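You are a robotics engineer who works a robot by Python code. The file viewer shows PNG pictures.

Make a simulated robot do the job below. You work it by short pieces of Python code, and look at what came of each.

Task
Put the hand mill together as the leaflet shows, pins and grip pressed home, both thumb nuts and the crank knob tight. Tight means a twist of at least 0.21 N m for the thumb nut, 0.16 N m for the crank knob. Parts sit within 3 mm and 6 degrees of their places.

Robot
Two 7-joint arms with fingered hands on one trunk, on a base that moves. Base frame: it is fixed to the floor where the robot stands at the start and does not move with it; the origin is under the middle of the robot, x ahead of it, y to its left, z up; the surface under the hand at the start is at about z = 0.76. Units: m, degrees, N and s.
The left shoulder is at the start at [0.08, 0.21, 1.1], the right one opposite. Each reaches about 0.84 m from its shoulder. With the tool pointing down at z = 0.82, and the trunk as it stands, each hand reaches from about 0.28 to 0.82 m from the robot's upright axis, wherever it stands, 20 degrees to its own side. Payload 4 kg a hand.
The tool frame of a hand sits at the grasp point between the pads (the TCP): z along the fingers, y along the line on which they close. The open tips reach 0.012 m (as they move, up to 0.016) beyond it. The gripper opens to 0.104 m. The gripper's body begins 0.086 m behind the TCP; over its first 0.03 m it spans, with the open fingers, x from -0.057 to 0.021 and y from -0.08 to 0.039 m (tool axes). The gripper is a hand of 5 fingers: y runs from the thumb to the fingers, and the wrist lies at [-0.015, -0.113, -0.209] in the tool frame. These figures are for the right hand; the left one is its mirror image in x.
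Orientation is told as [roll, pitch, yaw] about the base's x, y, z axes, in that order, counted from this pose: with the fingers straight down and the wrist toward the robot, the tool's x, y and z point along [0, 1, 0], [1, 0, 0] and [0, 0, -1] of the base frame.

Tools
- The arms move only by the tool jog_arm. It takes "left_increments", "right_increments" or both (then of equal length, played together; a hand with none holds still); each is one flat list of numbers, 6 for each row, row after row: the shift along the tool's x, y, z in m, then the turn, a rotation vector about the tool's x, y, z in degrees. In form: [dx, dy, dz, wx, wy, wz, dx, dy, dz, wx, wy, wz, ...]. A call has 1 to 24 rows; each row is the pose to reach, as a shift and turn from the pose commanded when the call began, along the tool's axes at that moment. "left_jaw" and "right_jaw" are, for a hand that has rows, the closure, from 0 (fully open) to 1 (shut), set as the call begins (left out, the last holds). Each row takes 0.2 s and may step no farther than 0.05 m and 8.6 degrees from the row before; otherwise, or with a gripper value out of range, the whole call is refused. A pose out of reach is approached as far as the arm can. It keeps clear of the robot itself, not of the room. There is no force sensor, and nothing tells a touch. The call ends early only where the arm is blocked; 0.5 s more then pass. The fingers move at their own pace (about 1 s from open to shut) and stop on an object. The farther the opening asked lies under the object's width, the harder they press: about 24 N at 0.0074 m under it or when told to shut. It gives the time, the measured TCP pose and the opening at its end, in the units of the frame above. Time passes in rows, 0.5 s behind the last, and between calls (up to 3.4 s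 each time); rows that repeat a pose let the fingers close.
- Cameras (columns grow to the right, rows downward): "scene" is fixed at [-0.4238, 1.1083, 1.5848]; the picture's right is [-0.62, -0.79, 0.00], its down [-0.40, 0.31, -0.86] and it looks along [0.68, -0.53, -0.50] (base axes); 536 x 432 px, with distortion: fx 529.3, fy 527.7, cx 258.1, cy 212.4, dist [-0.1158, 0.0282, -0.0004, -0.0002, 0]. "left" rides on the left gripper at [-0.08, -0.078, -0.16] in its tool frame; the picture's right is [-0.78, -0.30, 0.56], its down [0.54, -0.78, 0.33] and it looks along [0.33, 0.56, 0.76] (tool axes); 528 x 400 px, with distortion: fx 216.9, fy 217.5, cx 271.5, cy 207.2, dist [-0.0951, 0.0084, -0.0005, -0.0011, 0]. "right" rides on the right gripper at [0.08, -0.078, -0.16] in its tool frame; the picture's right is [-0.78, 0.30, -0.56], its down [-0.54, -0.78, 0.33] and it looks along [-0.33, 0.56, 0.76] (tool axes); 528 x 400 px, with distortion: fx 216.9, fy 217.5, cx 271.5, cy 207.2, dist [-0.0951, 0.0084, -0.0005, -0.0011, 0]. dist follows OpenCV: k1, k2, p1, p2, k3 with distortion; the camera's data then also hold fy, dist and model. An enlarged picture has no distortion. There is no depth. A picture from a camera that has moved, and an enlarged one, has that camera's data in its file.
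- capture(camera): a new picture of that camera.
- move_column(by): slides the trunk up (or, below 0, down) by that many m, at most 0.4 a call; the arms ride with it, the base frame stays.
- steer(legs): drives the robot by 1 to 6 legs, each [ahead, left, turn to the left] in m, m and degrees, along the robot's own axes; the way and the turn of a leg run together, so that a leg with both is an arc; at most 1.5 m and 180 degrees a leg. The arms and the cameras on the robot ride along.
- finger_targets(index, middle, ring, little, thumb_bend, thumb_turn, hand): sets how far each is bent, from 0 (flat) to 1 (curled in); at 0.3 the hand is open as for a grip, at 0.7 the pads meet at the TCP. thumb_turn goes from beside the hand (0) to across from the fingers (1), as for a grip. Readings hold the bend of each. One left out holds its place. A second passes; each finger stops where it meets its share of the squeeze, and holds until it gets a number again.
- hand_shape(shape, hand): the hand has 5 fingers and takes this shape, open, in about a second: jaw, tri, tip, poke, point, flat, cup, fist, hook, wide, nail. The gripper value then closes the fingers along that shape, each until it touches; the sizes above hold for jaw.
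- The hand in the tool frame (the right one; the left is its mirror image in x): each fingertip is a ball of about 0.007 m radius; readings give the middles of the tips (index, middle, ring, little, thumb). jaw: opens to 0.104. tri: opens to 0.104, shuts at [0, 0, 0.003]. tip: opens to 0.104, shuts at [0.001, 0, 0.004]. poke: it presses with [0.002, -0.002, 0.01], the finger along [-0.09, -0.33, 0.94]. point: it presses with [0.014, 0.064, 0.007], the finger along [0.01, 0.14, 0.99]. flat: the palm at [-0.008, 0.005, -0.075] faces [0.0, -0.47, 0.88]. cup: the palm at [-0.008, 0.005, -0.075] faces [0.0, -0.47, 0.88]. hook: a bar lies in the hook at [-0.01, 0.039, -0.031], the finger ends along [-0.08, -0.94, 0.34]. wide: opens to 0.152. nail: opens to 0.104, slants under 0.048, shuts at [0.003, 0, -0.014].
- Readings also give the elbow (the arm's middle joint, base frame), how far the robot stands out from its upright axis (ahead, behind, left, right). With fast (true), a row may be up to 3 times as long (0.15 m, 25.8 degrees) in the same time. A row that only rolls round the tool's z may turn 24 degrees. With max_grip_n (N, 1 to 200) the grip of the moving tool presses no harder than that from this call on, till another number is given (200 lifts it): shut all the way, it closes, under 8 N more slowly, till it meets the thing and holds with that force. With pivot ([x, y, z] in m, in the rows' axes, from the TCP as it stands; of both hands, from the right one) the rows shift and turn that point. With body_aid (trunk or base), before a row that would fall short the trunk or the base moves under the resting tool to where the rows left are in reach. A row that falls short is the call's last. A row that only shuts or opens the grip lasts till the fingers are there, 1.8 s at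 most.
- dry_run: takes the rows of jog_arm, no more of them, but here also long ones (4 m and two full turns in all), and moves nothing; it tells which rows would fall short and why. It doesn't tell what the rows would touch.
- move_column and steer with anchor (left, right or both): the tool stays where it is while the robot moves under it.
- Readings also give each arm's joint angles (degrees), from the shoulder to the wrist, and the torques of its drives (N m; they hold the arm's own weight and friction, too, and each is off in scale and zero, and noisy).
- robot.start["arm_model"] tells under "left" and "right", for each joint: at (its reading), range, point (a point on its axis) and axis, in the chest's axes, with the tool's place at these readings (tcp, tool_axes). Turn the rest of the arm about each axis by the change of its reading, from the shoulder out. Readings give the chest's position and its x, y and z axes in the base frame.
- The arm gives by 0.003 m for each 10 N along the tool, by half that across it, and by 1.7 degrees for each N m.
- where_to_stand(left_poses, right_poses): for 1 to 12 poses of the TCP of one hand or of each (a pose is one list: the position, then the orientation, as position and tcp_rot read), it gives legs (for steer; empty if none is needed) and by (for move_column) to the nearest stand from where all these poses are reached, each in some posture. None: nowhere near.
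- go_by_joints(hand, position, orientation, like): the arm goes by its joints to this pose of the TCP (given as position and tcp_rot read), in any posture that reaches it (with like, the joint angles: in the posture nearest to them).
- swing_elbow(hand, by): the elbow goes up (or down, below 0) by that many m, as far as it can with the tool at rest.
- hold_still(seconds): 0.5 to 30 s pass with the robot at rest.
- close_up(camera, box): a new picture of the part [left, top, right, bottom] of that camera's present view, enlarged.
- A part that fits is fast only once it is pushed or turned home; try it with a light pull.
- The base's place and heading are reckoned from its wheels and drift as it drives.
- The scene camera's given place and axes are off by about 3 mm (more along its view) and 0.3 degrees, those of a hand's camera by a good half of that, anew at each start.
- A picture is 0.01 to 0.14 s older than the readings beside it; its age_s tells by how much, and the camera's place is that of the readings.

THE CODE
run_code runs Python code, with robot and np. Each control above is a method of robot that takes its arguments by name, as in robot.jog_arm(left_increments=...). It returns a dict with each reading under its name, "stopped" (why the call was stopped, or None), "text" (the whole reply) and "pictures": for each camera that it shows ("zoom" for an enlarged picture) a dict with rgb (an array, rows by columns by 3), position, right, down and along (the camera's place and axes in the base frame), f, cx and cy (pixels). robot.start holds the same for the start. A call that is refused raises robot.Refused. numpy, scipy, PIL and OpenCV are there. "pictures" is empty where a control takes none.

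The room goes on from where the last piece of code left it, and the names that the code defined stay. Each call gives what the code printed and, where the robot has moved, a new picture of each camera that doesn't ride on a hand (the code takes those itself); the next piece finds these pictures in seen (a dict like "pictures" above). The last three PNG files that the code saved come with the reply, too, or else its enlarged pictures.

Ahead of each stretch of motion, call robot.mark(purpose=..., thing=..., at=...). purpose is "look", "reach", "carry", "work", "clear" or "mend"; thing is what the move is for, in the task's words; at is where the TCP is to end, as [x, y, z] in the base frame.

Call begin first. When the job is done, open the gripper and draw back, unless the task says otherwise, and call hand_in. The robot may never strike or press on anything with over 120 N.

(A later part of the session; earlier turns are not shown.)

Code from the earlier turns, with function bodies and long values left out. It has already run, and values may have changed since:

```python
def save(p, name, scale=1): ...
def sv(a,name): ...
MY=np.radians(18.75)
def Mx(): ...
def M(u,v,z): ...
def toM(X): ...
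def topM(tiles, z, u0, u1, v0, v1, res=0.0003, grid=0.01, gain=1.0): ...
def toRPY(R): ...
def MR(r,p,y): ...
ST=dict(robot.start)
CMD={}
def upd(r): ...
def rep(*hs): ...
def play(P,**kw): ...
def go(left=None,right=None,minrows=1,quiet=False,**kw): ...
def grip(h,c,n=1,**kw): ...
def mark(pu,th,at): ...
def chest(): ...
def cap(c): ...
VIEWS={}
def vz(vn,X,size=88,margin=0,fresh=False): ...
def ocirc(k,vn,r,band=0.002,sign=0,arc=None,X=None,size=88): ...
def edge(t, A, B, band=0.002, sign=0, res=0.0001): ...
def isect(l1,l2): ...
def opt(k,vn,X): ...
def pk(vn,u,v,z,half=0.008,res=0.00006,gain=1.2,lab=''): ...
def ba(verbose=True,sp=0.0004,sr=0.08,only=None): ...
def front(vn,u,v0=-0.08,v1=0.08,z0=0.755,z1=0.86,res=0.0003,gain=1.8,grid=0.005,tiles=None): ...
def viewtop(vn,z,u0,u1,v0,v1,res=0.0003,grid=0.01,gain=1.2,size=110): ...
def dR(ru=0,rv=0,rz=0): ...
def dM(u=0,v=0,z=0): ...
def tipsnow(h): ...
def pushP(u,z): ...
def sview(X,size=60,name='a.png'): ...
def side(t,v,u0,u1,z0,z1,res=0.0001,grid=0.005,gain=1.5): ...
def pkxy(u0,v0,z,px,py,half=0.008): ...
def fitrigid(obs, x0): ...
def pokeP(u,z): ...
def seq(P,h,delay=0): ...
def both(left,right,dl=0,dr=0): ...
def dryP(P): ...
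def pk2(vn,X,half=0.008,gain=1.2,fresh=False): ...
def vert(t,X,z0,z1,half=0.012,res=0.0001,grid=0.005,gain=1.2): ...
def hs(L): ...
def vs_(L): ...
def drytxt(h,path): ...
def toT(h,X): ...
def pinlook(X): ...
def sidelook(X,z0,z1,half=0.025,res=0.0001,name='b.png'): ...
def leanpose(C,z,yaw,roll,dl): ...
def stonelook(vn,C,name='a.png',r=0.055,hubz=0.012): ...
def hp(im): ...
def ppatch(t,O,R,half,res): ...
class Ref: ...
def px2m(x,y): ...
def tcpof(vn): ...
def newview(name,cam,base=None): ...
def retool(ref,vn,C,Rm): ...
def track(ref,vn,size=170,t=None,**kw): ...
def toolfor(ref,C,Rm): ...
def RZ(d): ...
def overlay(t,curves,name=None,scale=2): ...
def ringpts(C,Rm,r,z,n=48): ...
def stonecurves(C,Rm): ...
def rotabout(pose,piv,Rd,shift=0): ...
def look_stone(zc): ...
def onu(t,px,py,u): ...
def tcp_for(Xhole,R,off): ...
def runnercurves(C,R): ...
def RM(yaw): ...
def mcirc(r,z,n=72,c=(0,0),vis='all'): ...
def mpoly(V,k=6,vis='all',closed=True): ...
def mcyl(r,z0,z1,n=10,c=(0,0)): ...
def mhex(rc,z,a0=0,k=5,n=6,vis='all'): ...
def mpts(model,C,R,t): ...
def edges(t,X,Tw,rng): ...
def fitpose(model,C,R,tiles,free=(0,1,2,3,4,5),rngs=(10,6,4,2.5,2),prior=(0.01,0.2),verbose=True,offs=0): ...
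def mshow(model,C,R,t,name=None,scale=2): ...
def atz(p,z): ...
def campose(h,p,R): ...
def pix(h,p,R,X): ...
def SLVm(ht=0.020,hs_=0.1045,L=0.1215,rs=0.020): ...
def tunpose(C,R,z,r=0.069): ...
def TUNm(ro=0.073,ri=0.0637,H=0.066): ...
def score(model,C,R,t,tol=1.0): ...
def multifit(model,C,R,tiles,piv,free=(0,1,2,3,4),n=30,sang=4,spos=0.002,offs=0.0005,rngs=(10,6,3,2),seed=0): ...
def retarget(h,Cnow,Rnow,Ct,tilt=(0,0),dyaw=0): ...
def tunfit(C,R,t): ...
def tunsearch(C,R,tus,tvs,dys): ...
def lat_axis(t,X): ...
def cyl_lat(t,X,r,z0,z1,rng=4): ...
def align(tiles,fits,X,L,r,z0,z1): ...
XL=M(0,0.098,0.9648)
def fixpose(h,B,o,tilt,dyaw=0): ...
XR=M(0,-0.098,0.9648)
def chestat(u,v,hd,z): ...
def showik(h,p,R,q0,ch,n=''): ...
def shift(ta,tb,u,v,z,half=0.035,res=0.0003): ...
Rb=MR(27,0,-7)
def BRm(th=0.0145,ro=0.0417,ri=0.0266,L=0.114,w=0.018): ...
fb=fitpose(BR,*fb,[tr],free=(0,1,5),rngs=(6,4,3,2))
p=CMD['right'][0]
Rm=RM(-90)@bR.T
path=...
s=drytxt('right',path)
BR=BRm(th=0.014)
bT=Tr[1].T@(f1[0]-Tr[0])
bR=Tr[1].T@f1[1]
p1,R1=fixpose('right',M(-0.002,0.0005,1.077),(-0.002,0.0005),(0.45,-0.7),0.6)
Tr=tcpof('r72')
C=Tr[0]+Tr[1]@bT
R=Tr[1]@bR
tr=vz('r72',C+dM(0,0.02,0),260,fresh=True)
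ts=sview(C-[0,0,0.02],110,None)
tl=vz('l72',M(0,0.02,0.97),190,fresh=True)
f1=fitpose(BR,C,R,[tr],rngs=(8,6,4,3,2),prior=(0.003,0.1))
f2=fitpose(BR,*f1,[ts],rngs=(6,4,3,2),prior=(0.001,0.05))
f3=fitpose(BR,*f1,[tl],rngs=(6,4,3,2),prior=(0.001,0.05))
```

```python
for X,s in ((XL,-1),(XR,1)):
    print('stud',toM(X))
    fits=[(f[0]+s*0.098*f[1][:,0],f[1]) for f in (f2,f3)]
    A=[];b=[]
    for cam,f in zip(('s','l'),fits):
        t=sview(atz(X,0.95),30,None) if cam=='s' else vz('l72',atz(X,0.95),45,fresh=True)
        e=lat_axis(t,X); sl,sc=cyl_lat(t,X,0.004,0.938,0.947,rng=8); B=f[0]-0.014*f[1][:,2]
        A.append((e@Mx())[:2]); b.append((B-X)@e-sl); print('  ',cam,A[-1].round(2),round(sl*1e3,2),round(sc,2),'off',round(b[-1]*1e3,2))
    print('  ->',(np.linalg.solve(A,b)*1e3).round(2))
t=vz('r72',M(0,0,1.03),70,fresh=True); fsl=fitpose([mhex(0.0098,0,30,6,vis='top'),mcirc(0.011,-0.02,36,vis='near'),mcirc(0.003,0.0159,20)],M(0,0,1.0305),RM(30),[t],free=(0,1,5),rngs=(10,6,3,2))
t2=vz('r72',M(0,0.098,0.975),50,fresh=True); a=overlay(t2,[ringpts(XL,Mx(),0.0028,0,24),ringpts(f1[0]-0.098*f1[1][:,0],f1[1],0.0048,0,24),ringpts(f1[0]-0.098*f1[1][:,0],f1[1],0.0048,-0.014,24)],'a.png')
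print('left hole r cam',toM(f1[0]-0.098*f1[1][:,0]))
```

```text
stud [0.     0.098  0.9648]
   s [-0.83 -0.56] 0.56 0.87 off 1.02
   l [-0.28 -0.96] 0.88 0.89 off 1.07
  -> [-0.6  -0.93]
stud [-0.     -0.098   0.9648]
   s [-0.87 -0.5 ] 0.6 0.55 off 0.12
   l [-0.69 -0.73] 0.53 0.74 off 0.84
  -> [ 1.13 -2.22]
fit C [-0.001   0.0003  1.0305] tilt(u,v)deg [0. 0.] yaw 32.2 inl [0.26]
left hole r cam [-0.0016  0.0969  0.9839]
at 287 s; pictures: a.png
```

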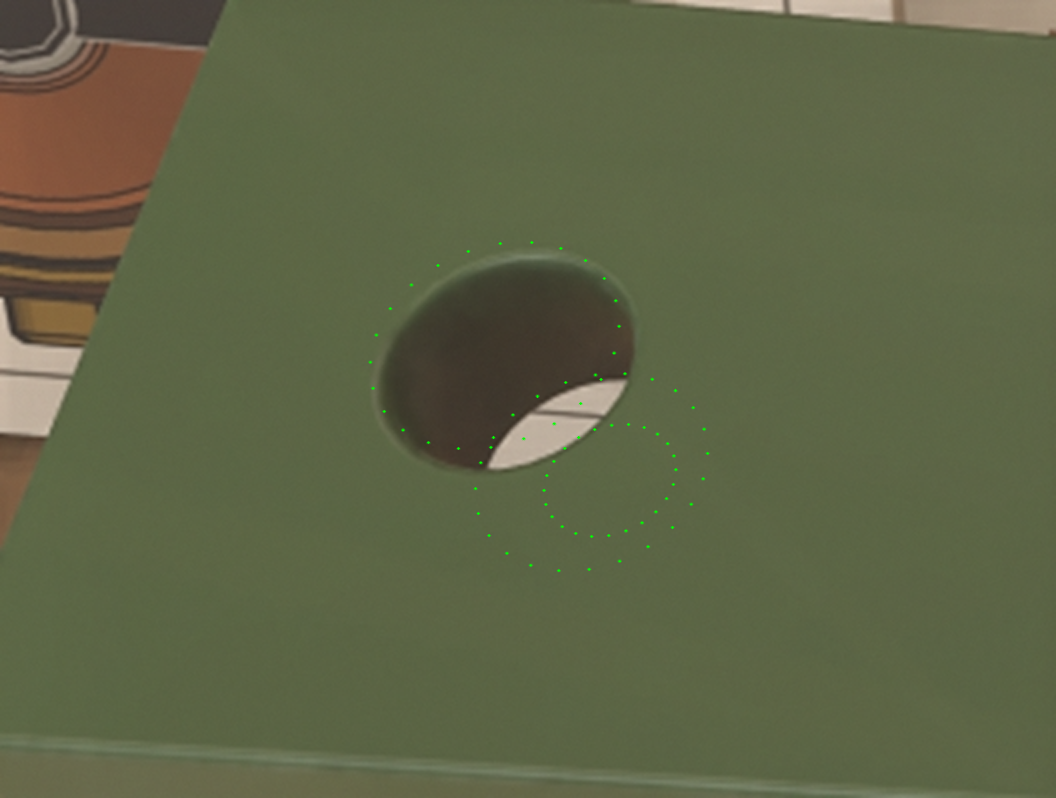

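```python
p1,R1=fixpose('right',M(0,0,0.984),(-0.0004,-0.0013),(0,0.2),-0.2)
go(right=[(p1+[0,0,-0.002],R1,0.003,0.001),(p1+[0,0,-0.019],R1,0.003)])
newview('r73','right'); Tr=tcpof('r73'); C=Tr[0]+Tr[1]@bT; R=Tr[1]@bR; print(toM(C),ST['right_fingertips'])
tr=vz('r73',C+dM(0,0.02,0),260,fresh=True); ts=sview(C-[0,0,0.02],110,None); tl=vz('l72',M(0,0.02,0.96),190,fresh=True)
f2=fitpose(BR,C,R,[ts],rngs=(8,6,4,3,2),prior=(0.001,0.05)); f3=fitpose(BR,*f2,[tl],rngs=(6,4,3,2),prior=(0.001,0.05))
save(ts,'b.png',2); save(tl,'c.png',2)
```

```text
right M [ 0.0021 -0.0008  0.9638] rpyM [ 26.5  -0.1 -17.3] errM mm [-1.4 -0.   1.2] deg [0.2 0.1 0. ] w 0.0829 tip [0.42, 1.0, 1.0, 1.0, 0.36, 0.99]
    q [22.6, 77.1, -70.3, 101.7, 36.1, -99.0, 107.8] tau [-1.21, 10.06, 8.66, 3.13, -1.22, 0.44, 0.01]
t 288.5 stopped None chest [0.1454, -0.035, 1.1059]
[ 0.0002 -0.0004  0.9655] [[-0.0005, 0.043, 0.0043], [-0.0086, -0.0024, -0.0586], [-0.0251, -0.0039, -0.0656], [-0.037, -0.0057, -0.0707], [0.0014, -0.0462, 0.0045]]
fit C [ 0.0011 -0.0004  0.9652] tilt(u,v)deg [-0.17 -0.59] yaw -89.9 inl [0.68]
fit C [0.0001 0.0003 0.9654] tilt(u,v)deg [-0.1  -0.57] yaw -89.1 inl [0.66]
at 289 s; pictures: scene, b.png, c.png
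```

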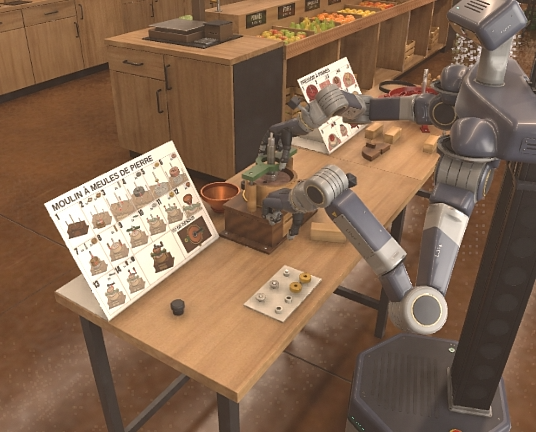

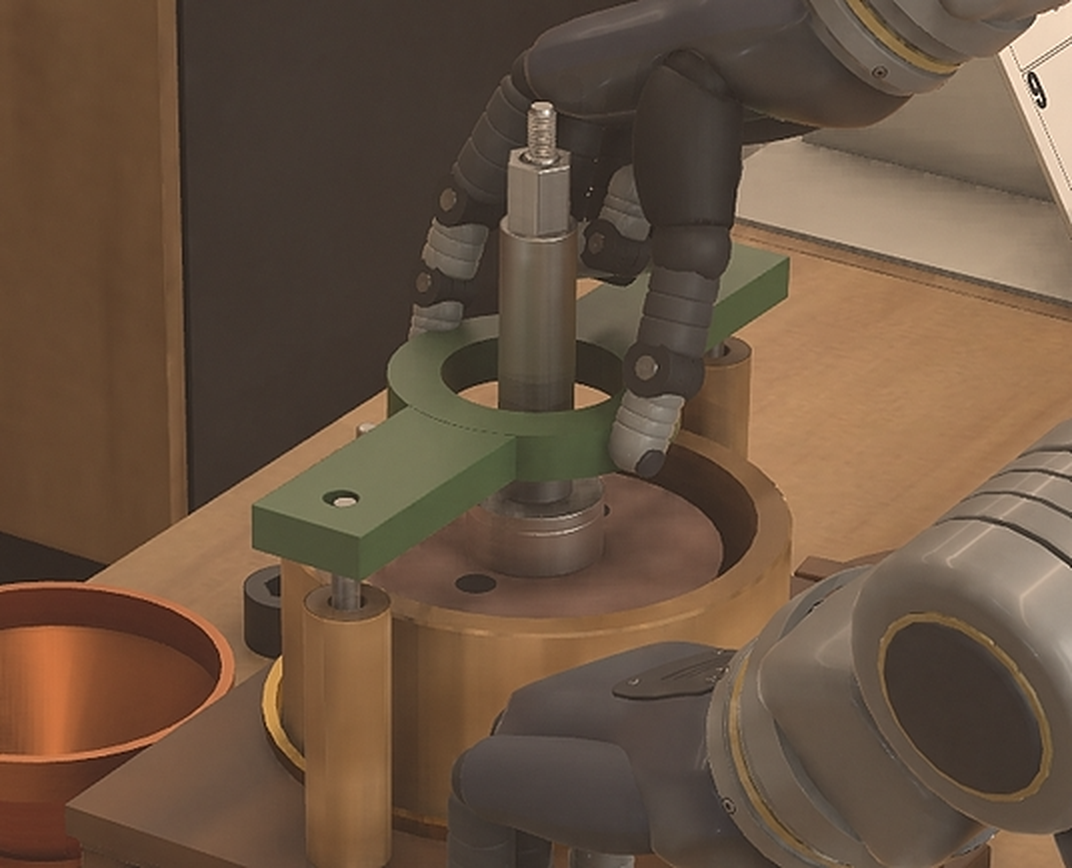

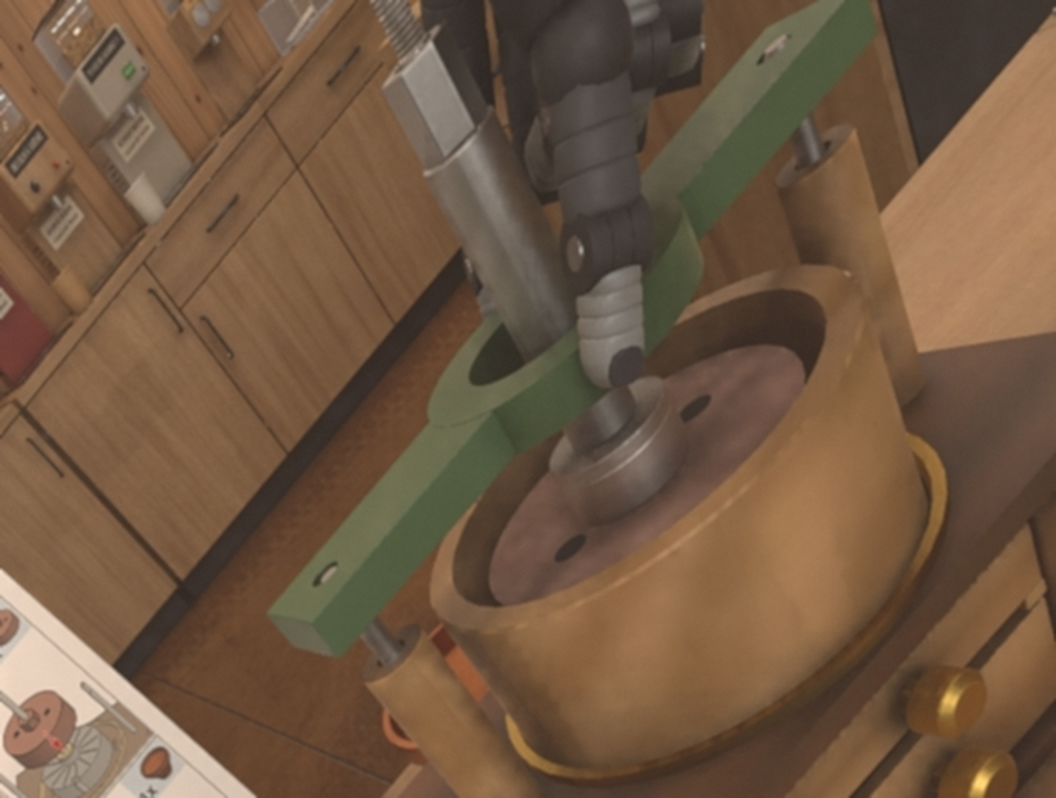

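```python
p1=CMD['right'][0]
go(right=[(p1+[0,0,-0.012],R1,0.005,0.002),(p1+[0,0,-0.0178],R1,0.002)])
mark('clear','green bridge',M(-0.12,-0.22,0.93))
grip('right',0.05)
C=M(0,0,0.949); ts=sview(C-[0,0,0.02],110,None); tl=vz('l72',M(0,0.02,0.95),190,fresh=True)
f2=fitpose(BR,C,RM(-90),[ts],rngs=(6,4,3,2),prior=(0.001,0.05)); f3=fitpose(BR,*f2,[tl],rngs=(6,4,3,2),prior=(0.001,0.05))
save(tl,'c.png',2)
sv(hs([vert(vz('l72',atz(X,0.95),45,fresh=True),X,0.92,0.97,0.025,0.0001,0.005,1.6) for X in (XL,XR)]),'b.png')
```

```text
right M [ 0.001  -0.0019  0.9467] rpyM [ 26.5  -0.2 -17.2] errM mm [-2.5 -1.1  1.9] deg [ 0.1 -0.   0. ] w 0.0829 tip [0.41, 1.0, 1.0, 1.0, 0.37, 0.99]
    q [23.0, 74.8, -72.2, 102.1, 33.7, -97.6, 108.5] tau [-1.85, 8.39, 6.6, 3.19, -0.46, 0.28, -0.12]
t 290.0 stopped None chest [0.1452, -0.0353, 1.106]
right M [-0.     -0.0004  0.9459] rpyM [ 26.5  -0.3 -17.3] errM mm [-3.6  0.4  1.1] deg [ 0.1 -0.1  0. ] w 0.097 tip [0.32, 0.93, 0.97, 0.97, 0.33, 0.97]
    q [23.0, 74.7, -72.3, 102.1, 33.7, -97.5, 108.5] tau [-1.52, 9.29, 7.17, 2.83, -0.68, 0.13, -0.16]
t 291.5 stopped None chest [0.145, -0.0352, 1.106]
    tips [[-0.0001, 0.0562, 0.0026], [-0.0091, -0.004, -0.0481], [-0.0251, -0.0068, -0.0576], [-0.0363, -0.0084, -0.0615], [-0.0001, -0.0561, 0.0023]]
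fit C [ 0.0003 -0.0001  0.9486] tilt(u,v)deg [-0.1   0.09] yaw -90.1 inl [0.66]
fit C [-0.0001  0.0004  0.9486] tilt(u,v)deg [-0.17 -0.04] yaw -89.6 inl [0.65]
at 292 s; pictures: scene, c.png, b.png
```

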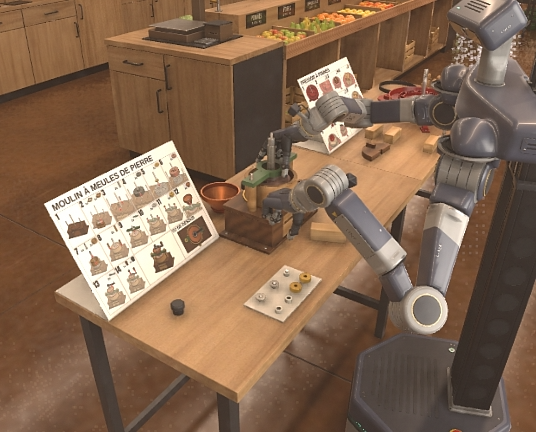

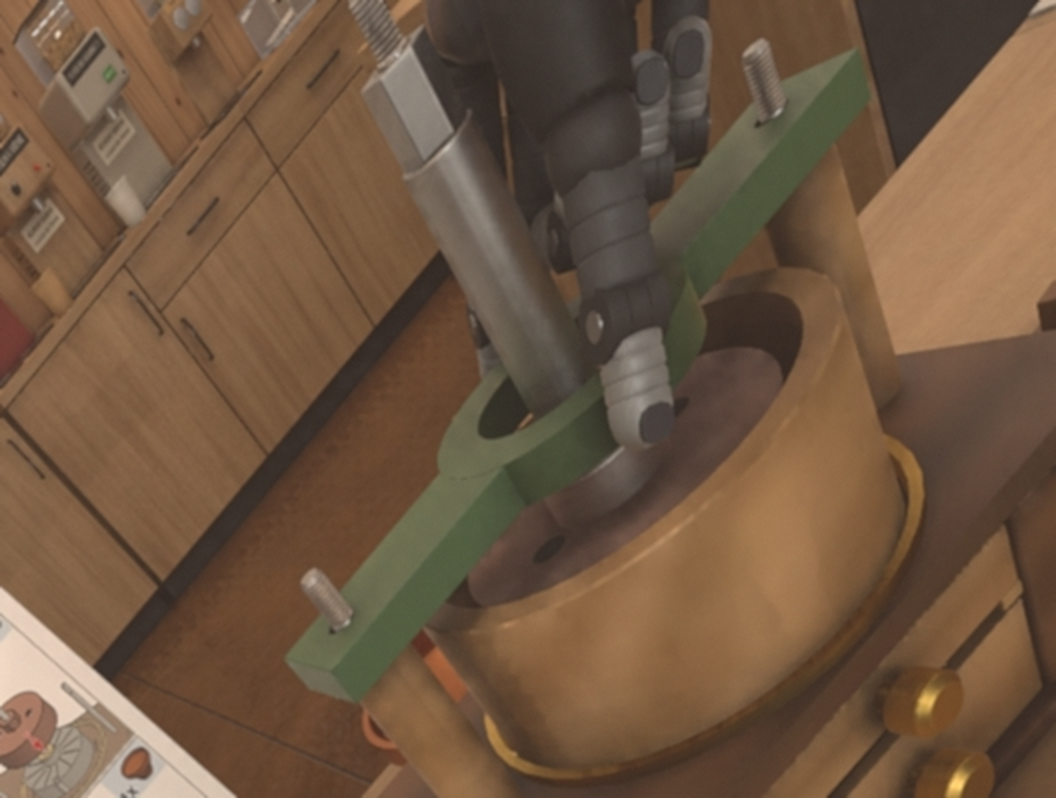

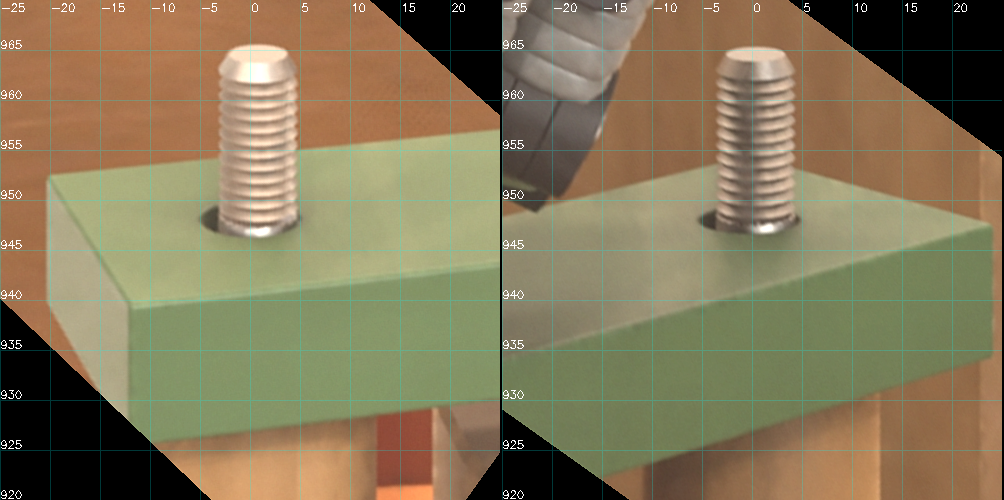

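```python
mark('reach','first steel washer',M(-0.172,0.255,0.778))
r=robot.hand_shape(shape='tip',hand='left'); upd(r)
p=CMD['right'][0]; pRp=M(-0.10,-0.29,0.90); RRp=MR(0,-28,48)
print(pix('right',pRp,RRp,[XR,XL,M(0,0,1.05)]))
pathR=[(p+[0,0,0.055]+dM(-0.002,-0.005,0),R1,0.025,0.02),(M(-0.045,-0.14,1.01),MR(22,0,-8),0.04,0.04),(pRp,RRp,0.04)]
R0=MR(0,0,0); pathL=[(M(-0.172,0.255,0.812),R0,0.03)]
print(drytxt('right',pathR),drytxt('left',pathL+[(M(-0.172,0.255,0.778),R0,0.03)]))
print(showik('right',pRp,RRp,None,None))
```

```text
(array([[268., 111.],
       [217.,  58.],
       [270.,  36.]]), array([-0.2558, -0.3435,  1.0047]))
every row is in reach every row is in reach
    [  63.    8.   -6.  127.   70. -105.  -47.] 0.0 elbow [-0.38 -0.33  0.81] wrist [-0.22 -0.45  1.03]
[  63.    8.   -6.  127.   70. -105.  -47.]
at 293 s; pictures: scene
```

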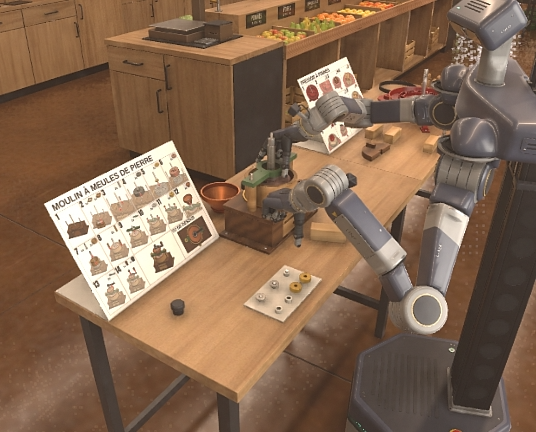

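```python
pRp=M(-0.07,-0.28,0.925); RRp=MR(0,-28,50); print(pix('right',pRp,RRp,[XR,XL,M(0,0,1.05)]))
pathR=[(p+[0,0,0.055]+dM(-0.002,-0.005,0),R1,0.025,0.02),(M(-0.045,-0.14,1.01),MR(22,0,-8),0.04,0.04),(pRp,RRp,0.04)]
r=play(both(pathL,pathR,3,0),left_jaw=0.62); rep(); print(toM(ST['right_elbow']),toM(ST['left_elbow']),ST['left_fingertips'])
newview('l80','left'); newview('r80','right'); Tl=tcpof('l80'); print(toM(Tl[0]))
save(VIEWS['r80']['fix'],'a.png',2)
tl=vz('l80',M(-0.172,0.255,0.7775),60,fresh=True); ts=sview(M(-0.172,0.255,0.775),25,None)
sv(hs([topM([tl],0.7775,-0.195,-0.15,0.232,0.278,0.00008,0.005,1.3),vert(ts,M(-0.172,0.255,0),0.755,0.795,0.02,0.00008,0.005,1.2)]),'b.png')
t=vz('l80',M(-0.223,0.215,0.775),90,fresh=True); save(t,'c.png',2)
```

```text
(array([[286., 145.],
       [259.,  94.],
       [307.,  82.]]), array([-0.2136, -0.3723,  1.0195]))
left M [-0.1731  0.2559  0.8145] rpyM [-0.   0.1 -0.2] errM mm [-1.1  0.9  2.5] deg [ 0.   0.1 18.5] w 0.0388 tip [0.54, 0.93, 0.95, 0.96, 0.56, 1.0]
    q [71.4, 40.1, -70.4, 109.7, 44.3, -80.5, -1.9] tau [1.07, 7.81, 2.74, 4.38, 0.24, 0.45, -0.3]
right M [-0.0717 -0.2808  0.9266] rpyM [-10.  -26.4  71.4] errM mm [-1.7 -0.8  1.6] deg [-5.8 -7.  16.7] w 0.0969 tip [0.32, 0.93, 0.95, 0.96, 0.33, 0.97]
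    q [98.6, 37.3, -58.7, 116.6, 93.3, -85.8, -51.7] tau [-1.64, 4.36, 4.44, 4.46, 1.14, 0.67, -0.09]
t 299.9 stopped None chest [0.1455, -0.0372, 1.1062]
[-0.3785 -0.4837  0.864 ] [-0.5463  0.2775  0.8741] [[0.0002, 0.0274, 0.0042], [0.009, -0.0036, -0.0479], [0.0246, -0.0065, -0.0542], [0.036, -0.0081, -0.0626], [0.0002, -0.0276, 0.0024]]
[-0.1722  0.2552  0.8127]
at 300 s; pictures: scene, a.png, b.png, c.png
```

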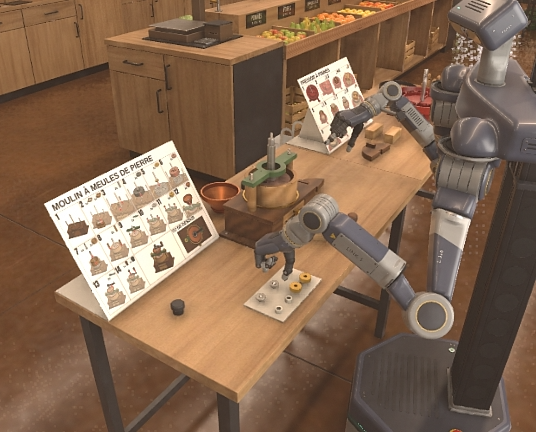

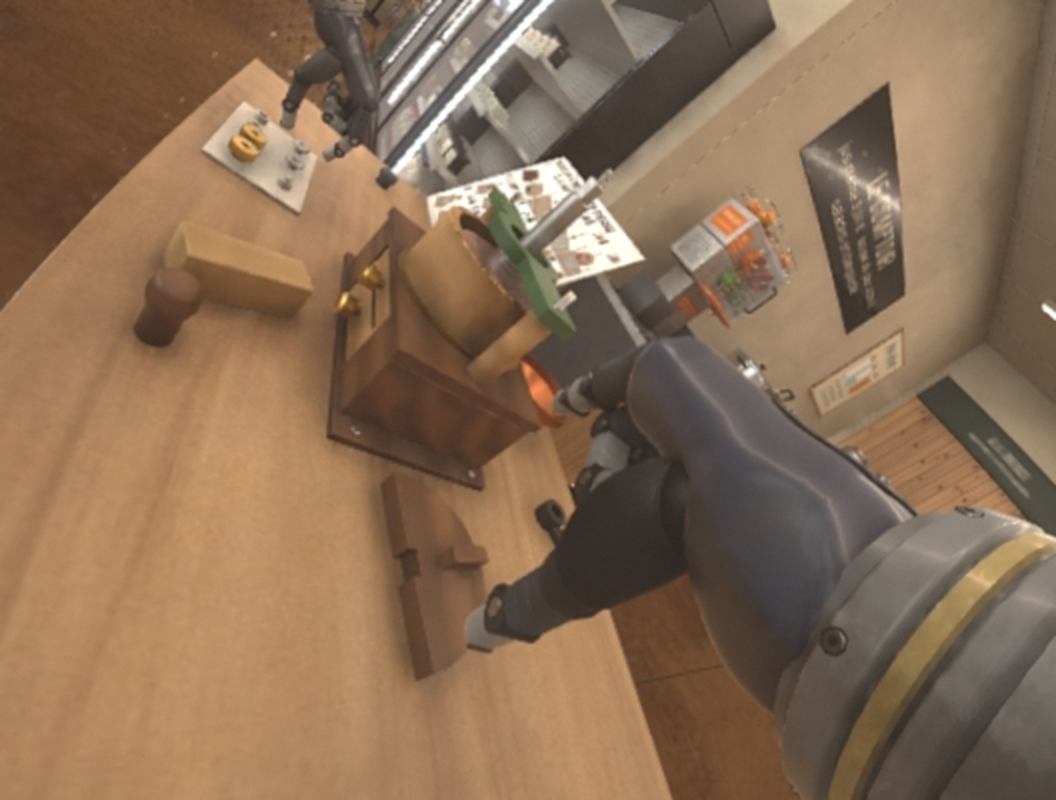

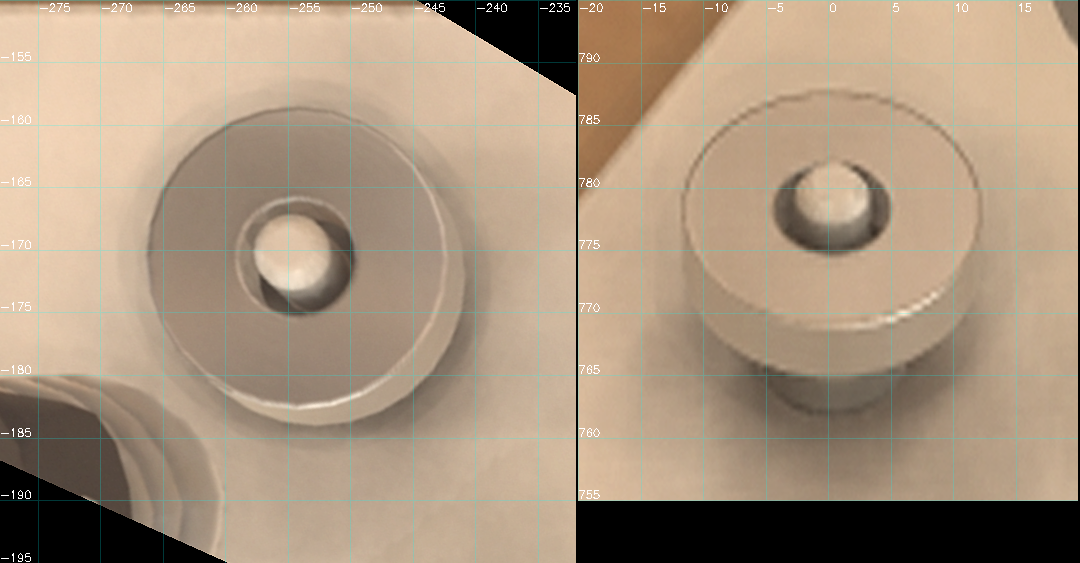

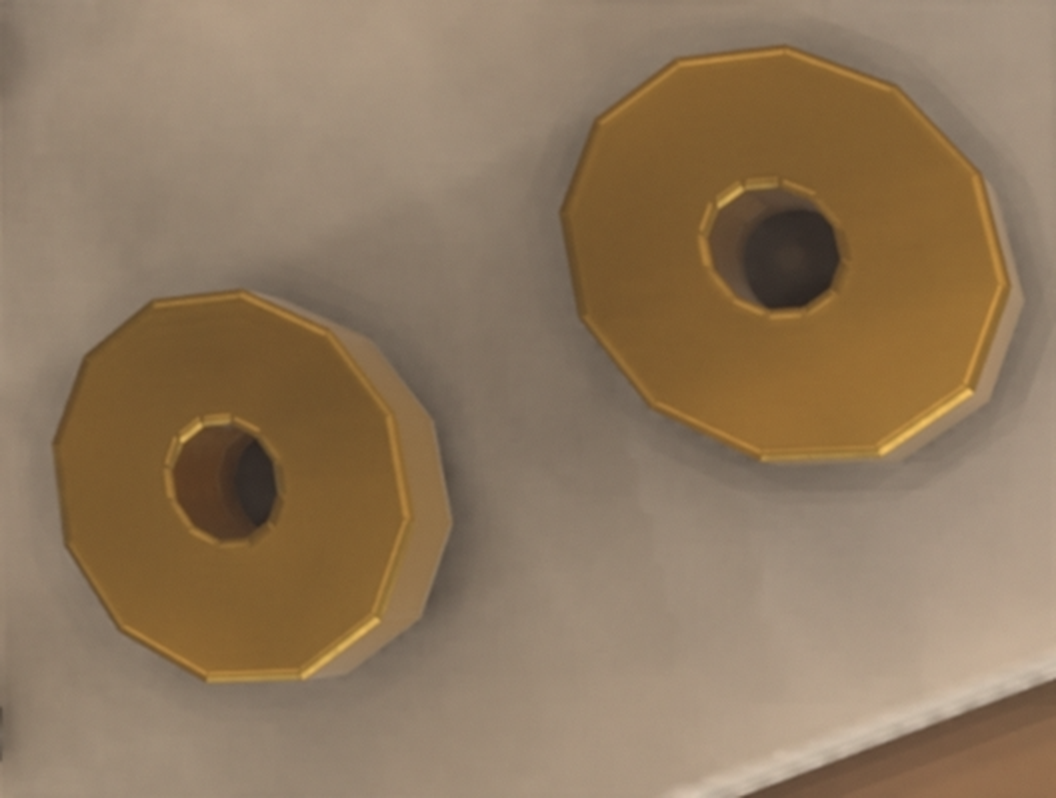

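```python
Rdn=R0.copy(); R0=np.array([[0,1,0],[1,0,0],[0,0,-1.]]).T
print(np.abs(MR(0,0,0)-Rdn).max()); rep()
import types,builtins
def used(code):
    s=set()
    import dis
    for i in dis.get_instructions(code):
        if i.opname=='LOAD_GLOBAL': s.add(i.argval)
    for c in code.co_consts:
        if isinstance(c,types.CodeType): s|=used(c)
    return s
G=globals(); U={}
for n,f_ in list(G.items()):
    if isinstance(f_,types.FunctionType) and f_.__globals__ is G:
        for g_ in used(f_.__code__):
            if g_ in G and not isinstance(G[g_],(types.FunctionType,types.ModuleType,type)): U.setdefault(g_,[]).append(n)
print({k:v[:4] for k,v in U.items()})
```

```text
0.0
left M [-0.1731  0.2559  0.8145] rpyM [-0.   0.1 -0.2] errM mm [-1.1  0.9  2.5] deg [ 0.   0.1 -0.2] w 0.0388 tip [0.54, 0.93, 0.95, 0.96, 0.56, 1.0]
    q [71.4, 40.1, -70.4, 109.7, 44.3, -80.5, -1.9] tau [1.07, 7.81, 2.74, 4.38, 0.24, 0.45, -0.3]
right M [-0.0717 -0.2808  0.9266] rpyM [-10.  -26.4  71.4] errM mm [-1.7 -0.8  1.6] deg [-0.1 -0.3  0.2] w 0.0969 tip [0.32, 0.93, 0.95, 0.96, 0.33, 0.97]
    q [98.6, 37.3, -58.7, 116.6, 93.3, -85.8, -51.7] tau [-1.64, 4.36, 4.44, 4.46, 1.14, 0.67, -0.09]
t 299.9 stopped None chest [0.1455, -0.0372, 1.1062]
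{'robot': ['zoom', 'zoomat', 'mosaic', 'dry'], 'B0': ['lift', 'addc', 'addc2', 'ba0'], 'labs': ['addc', 'addb', 'addc2', 'oblob'], 'RAD': ['addc', 'addc2', 'ba0'], 'ims': ['addc', 'addb', 'addc2', 'oblob'], 'OBS0': ['addc', 'addb', 'addc2', 'ba0'], 'T0': ['addc', 'addb'], 'CORR': ['fixp', 'ba', 'tcpof'], 'MY': ['Mx', 'MR', 'rep'], 'MC': ['M', 'toM'], 'R0': ['RPY', 'toRPY'], 'ST': ['meas', 'upd', 'rep', 'grip'], 'CMD': ['sync', 'rep', 'plan', 'dry'], 'AM': ['fk', 'ik'], 'VIEWS': ['vz', 'opt', 'ba', 'front'], 'PT': ['oblob', 'ocirc', 'opt', 'ba'], 'OBS': ['oblob', 'ocirc', 'opt', 'ba'], 'litT': ['pushP'], 'Rp': ['pushP'], 'Rq': ['pokeP'], 'ptT': ['pokeP'], 'c': ['px2m'], 'm0': ['px2m'], 'Rs': ['px2m'], 'MOUNT': ['tcpof', 'campose'], 'EPOCH': ['_nv'], 'refB': ['look_stone'], 'rod': ['look_stone'], 'TUN': ['tunfit', 'tunsearch'], 'Tr': ['tunfit', 'tunsearch'], 'tr': ['tunsearch'], 'ts': ['tunsearch']}
at 300 s; pictures: none, as the robot has not moved
```

```python
WS=[mcirc(0.012,0,48,vis='top'),mcirc(0.0047,0,24,vis='face'),mcirc(0.012,-0.004,48,vis='bottom')]
go(left=[(M(-0.1690,0.2538,0.7787),Rdn,0.01)])
newview('l81','left'); Tl=tcpof('l81'); print(toM(Tl[0]))
tl=vz('l81',M(-0.171,0.2545,0.7775),80,fresh=True); fw=fitpose(WS,M(-0.171,0.2545,0.778),Mx(),[tl],free=(0,1),rngs=(14,8,4,2)); print('tool',Tl[1].T@(fw[0]-Tl[0]))
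t2=vz('r80',M(-0.171,0.2545,0.78),40,fresh=True)
sv(hs([mshow(WS,*fw,tl,None,1),vert(t2,M(-0.171,0.2545,0),0.76,0.81,0.035,0.000125,0.005,1.4)]),'a.png')
```

```text
left M [-0.1699  0.254   0.7786] rpyM [ 0.   0.1 -0.1] errM mm [-0.9  0.2 -0.1] deg [ 0.   0.1 -0.1] w 0.0388 tip [0.54, 0.93, 0.95, 0.96, 0.56, 1.0]
    q [73.7, 35.2, -74.1, 107.0, 40.4, -76.1, -5.3] tau [1.09, 7.68, 2.71, 5.2, 0.22, 0.55, -0.21]
t 301.2 stopped None chest [0.1455, -0.0373, 1.1062]
[-0.1697  0.2541  0.7769]
fit C [-0.1718  0.254   0.778 ] tilt(u,v)deg [0. 0.] yaw 0.0 inl [0.51]
tool [-0.0001 -0.0021 -0.0011]
at 301 s; pictures: scene, a.png
```

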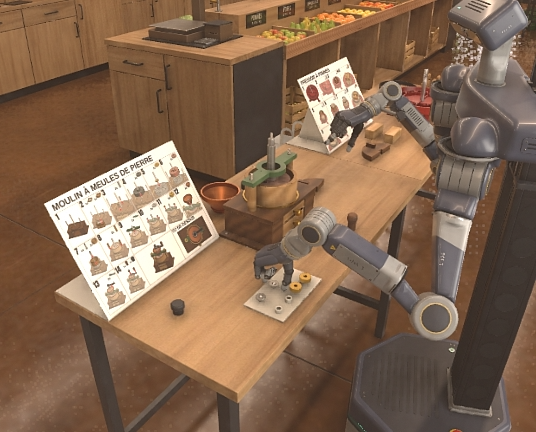

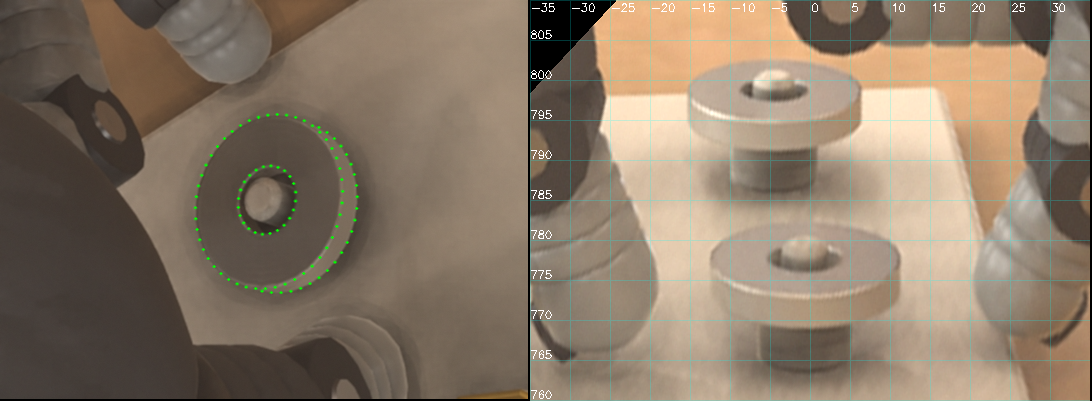

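```python
grip('left',1.0,max_grip_n=6)
mark('carry','first steel washer',M(0,-0.098,0.958))
p=CMD['left'][0]
go(left=[(p+[0,0,0.008],Rdn,0.004),(p+[0,0,0.03],Rdn,0.012)])
newview('l82','left'); Tl=tcpof('l82'); C=Tl[0]+Tl[1]@np.array([0,-0.002,0.0]); print(toM(C))
tl=vz('l82',C,80,fresh=True); fw=fitpose(WS,C,Mx(),[tl],free=(0,1,3,4),rngs=(14,8,4,2)); wT=Tl[1].T@(fw[0]-Tl[0]); wR=Tl[1].T@fw[1]; print('tool',wT)
t2=vz('r80',C,40,fresh=True)
sv(hs([mshow(WS,*fw,tl,None,1),vert(t2,C,0.79,0.84,0.035,0.000125,0.005,1.4)]),'a.png')
```

```text
left M [-0.1699  0.2538  0.7789] rpyM [-0.   0.1 -0.2] errM mm [-0.9 -0.   0.2] deg [ 0.   0.1 -0.2] w 0.0202 tip [0.62, 0.96, 0.98, 0.99, 0.62, 1.0]
    q [73.7, 35.2, -74.1, 107.0, 40.4, -76.1, -5.3] tau [1.14, 7.58, 2.77, 4.92, 0.17, 0.56, -0.26]
t 302.7 stopped None chest [0.1455, -0.0374, 1.1062]
    tips [[0.0007, 0.0159, 0.0041], [0.0087, -0.0033, -0.0509], [0.0259, -0.0073, -0.0592], [0.036, -0.0083, -0.0663], [0.0008, -0.0173, 0.003]]
left M [-0.1705  0.2532  0.8097] rpyM [ 0.   0.  -0.1] errM mm [-1.5 -0.6  1. ] deg [-0.   0.  -0.2] w 0.019 tip [0.62, 0.97, 0.99, 1.0, 0.63, 1.0]
    q [70.3, 39.2, -70.0, 109.2, 43.2, -80.3, -1.9] tau [0.82, 8.19, 2.69, 4.67, 0.24, 0.52, -0.2]
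t 303.9 stopped None chest [0.1455, -0.0372, 1.1062]
[-0.1718  0.2528  0.8086]
fit C [-0.171   0.2541  0.8086] tilt(u,v)deg [-4.53 -8.5 ] yaw -0.2 inl [0.39]
tool [ 0.0013 -0.0013 -0.    ]
at 304 s; pictures: scene, a.png
```

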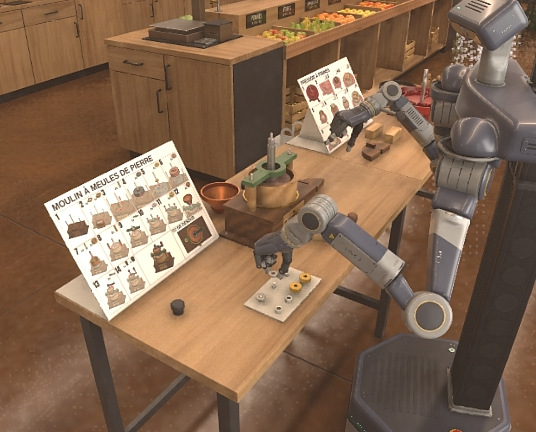

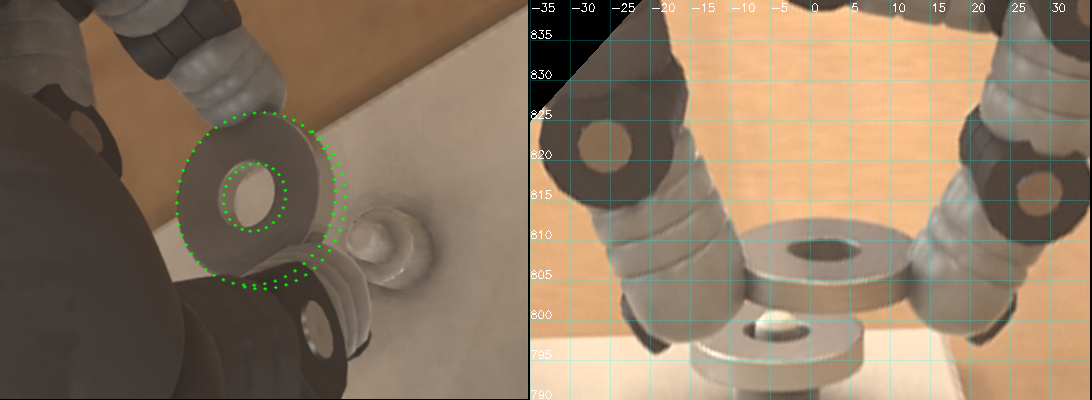

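```python
def bestfit(model,C,R,t,free,spread=0.002,n=9,rngs=(8,5,3,2),prior=(0.004,0.1),verbose=True):
    res=[]
    for du in (-spread,0,spread):
        for dv in (-spread,0,spread):
            f=fitpose(model,C+dM(du,dv,0),R,[t],free=free,rngs=rngs,prior=prior,verbose=False); res.append((score(model,*f,t),f))
    res.sort(key=lambda x:-x[0]); return fitpose(model,*res[0][1],[t],free=free,rngs=(2,),prior=prior,verbose=verbose)
fw=bestfit(WS,C,Mx(),tl,(0,1)); a=mshow(WS,*fw,tl,None,1); wT=Tl[1].T@(fw[0]-Tl[0]); wR=Tl[1].T@fw[1]; print('tool',wT)
Rm=MR(0,0,-15)
path=[(M(-0.16,0.21,0.90),Rdn,0.04,0.05),(M(-0.09,-0.03,1.0),Rm,0.04,0.04),(tcp_for(M(-0.02,-0.098,0.99),Rm,wT),Rm,0.03,0.015),(tcp_for(M(0,-0.098,0.9745),Rm,wT),Rm,0.012)]
s=drytxt('left',path); print(s)
q=ST['left_joint angles']
for w in path: q=showik('left',w[0],w[1],q,None)
sv(a,'a.png')
```

```text
fit C [-0.1701  0.2551  0.8086] tilt(u,v)deg [0. 0.] yaw 0.0 inl [0.46]
tool [ 0.0023 -0.0003 -0.    ]
every row is in reach
    [ 66.  76. -80. 115.  64. -71.  28.] 0.0 elbow [-0.52  0.38  1.03] wrist [-0.27  0.22  1.11]
    [ 18.  93. -71. 100.  69. -83.  47.] 0.0 elbow [-0.3   0.28  1.12] wrist [-0.19  0.01  1.21]
    [ -0.  90. -71.  79.  61. -82.  43.] 0.0 elbow [-0.25  0.2   1.1 ] wrist [-0.12 -0.06  1.2 ]
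    [ -2.  88. -71.  75.  59. -79.  40.] 0.0 elbow [-0.25  0.19  1.09] wrist [-0.11 -0.06  1.18]
at 304 s; pictures: scene, a.png
```

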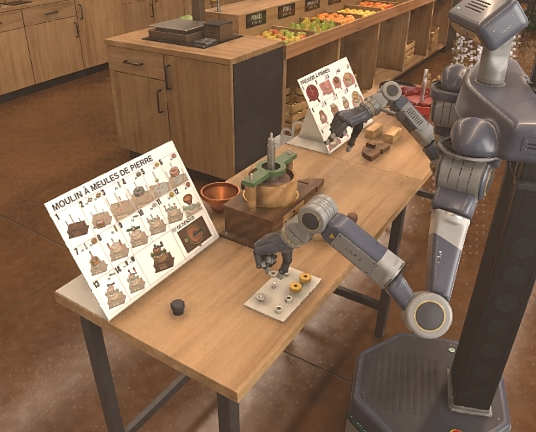

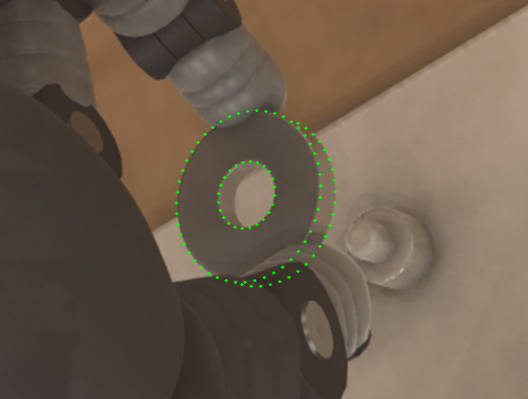

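```python
path=[(M(-0.165,0.20,0.90),Rdn,0.04,0.05),(M(-0.125,-0.085,0.995),Rm,0.04,0.04),(tcp_for(M(-0.015,-0.098,0.988),Rm,wT),Rm,0.03,0.012),(tcp_for(M(0,-0.098,0.9745),Rm,wT),Rm,0.012)]
s=drytxt('left',path); print(s)
go(left=path)
def studlook(X,z0=0.945,z1=0.995,half=0.022,name='b.png',res=0.00008,rv='r80'):
    t1=vz(rv,atz(X,(z0+z1)/2),40,fresh=True); t2=sview(atz(X,(z0+z1)/2),30,None)
    print('e',[(lat_axis(t,X)@Mx())[:2].round(2) for t in (t1,t2)])
    sv(hs([vert(t,X,z0,z1,half,res,0.005,1.5) for t in (t1,t2)]),name); return t1,t2
newview('l83','left'); Tl=tcpof('l83'); C=Tl[0]+Tl[1]@wT; print(toM(C))
tl=vz('l83',C,80,fresh=True); fw=bestfit(WS,C,Mx(),tl,(0,1),0.001); overlay(tl,[fw[0]+mpts(WS,*fw,tl)[0]@fw[1].T,ringpts(XR,Mx(),0.0028,0,16)],'a.png')
t1,t2=studlook(XR)
```

```text
every row is in reach
left M [-0.0011 -0.1012  0.9737] rpyM [  0.    0.1 -15.4] errM mm [-0.8 -0.9 -0.8] deg [ 0.   0.1 -0.3] w 0.0184 tip [0.62, 0.98, 0.99, 1.0, 0.63, 1.0]
    q [-5.2, 80.6, -59.8, 75.8, 49.1, -86.4, 35.2] tau [1.28, 14.57, 4.0, 2.43, -0.25, 0.31, -0.24]
t 308.4 stopped None chest [0.147, -0.0382, 1.1043]
[-0.0009 -0.0985  0.9719]
fit C [-0.0008 -0.0983  0.9719] tilt(u,v)deg [0. 0.] yaw 0.0 inl [0.48]
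e [array([ 0.78, -0.62]), array([-0.87, -0.5 ])]
at 308 s; pictures: scene, a.png, b.png
```

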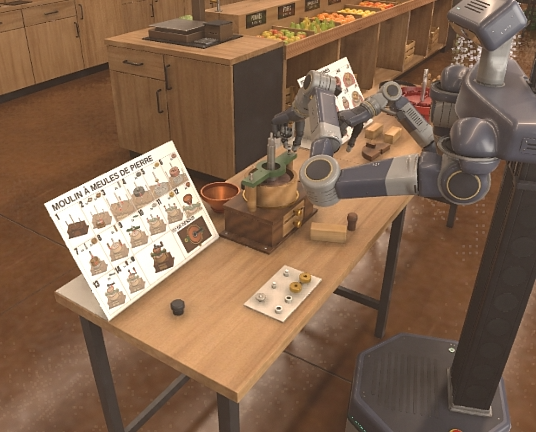

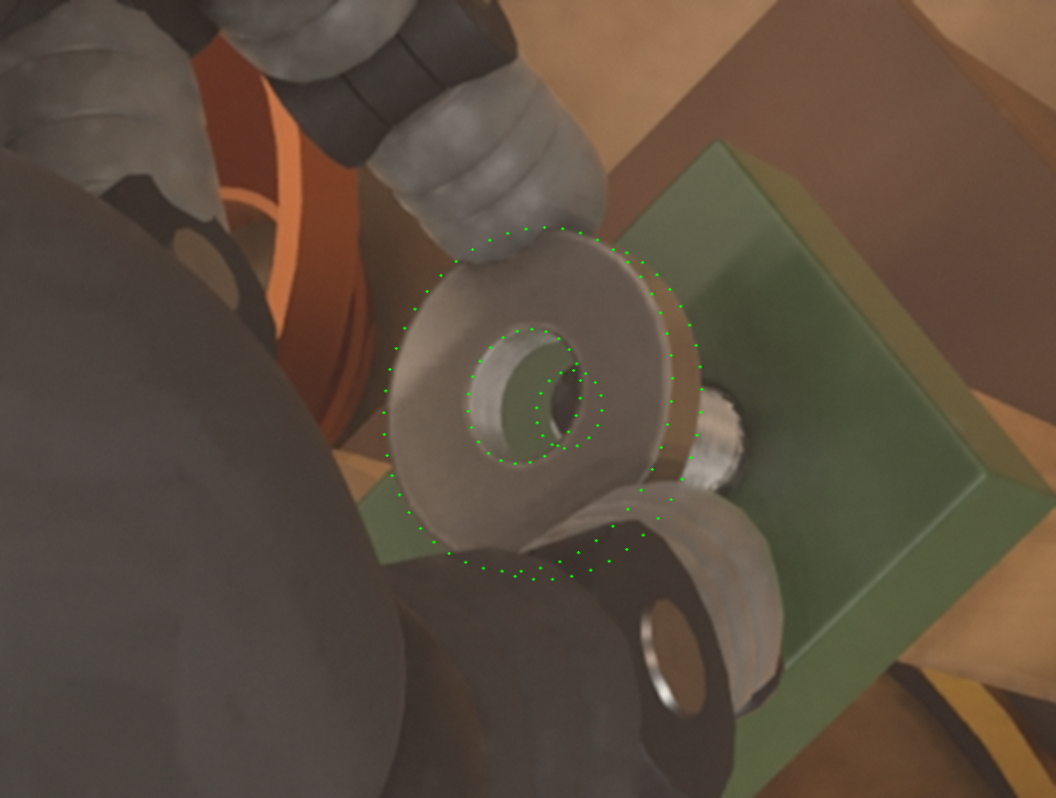

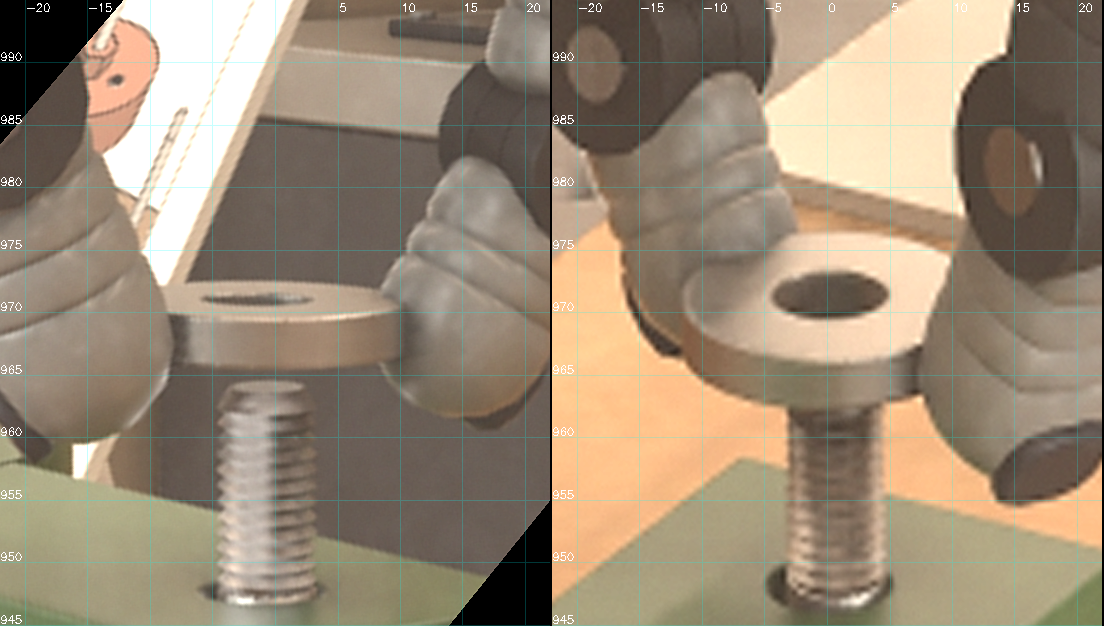

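```python
p=CMD['left'][0]+dM(0.0002,-0.0009,0)
go(left=[(p+[0,0,-0.001],Rm,0.002,0.001),(p+[0,0,-0.0122],Rm,0.003)])
t1,t2=studlook(XR,0.94,0.98,name='a.png')
```

```text
left M [ 0.0005 -0.1013  0.9607] rpyM [ -0.1   0.1 -15.4] errM mm [ 0.6 -0.1 -1.6] deg [-0.1  0.1 -0.3] w 0.0186 tip [0.62, 0.98, 0.99, 1.0, 0.63, 1.0]
    q [-5.1, 79.2, -60.5, 76.0, 48.1, -85.3, 35.4] tau [0.79, 14.56, 3.66, 2.45, -0.33, 0.47, -0.25]
t 309.8 stopped None chest [0.147, -0.0381, 1.1043]
e [array([ 0.78, -0.62]), array([-0.87, -0.5 ])]
at 310 s; pictures: scene, a.png
```

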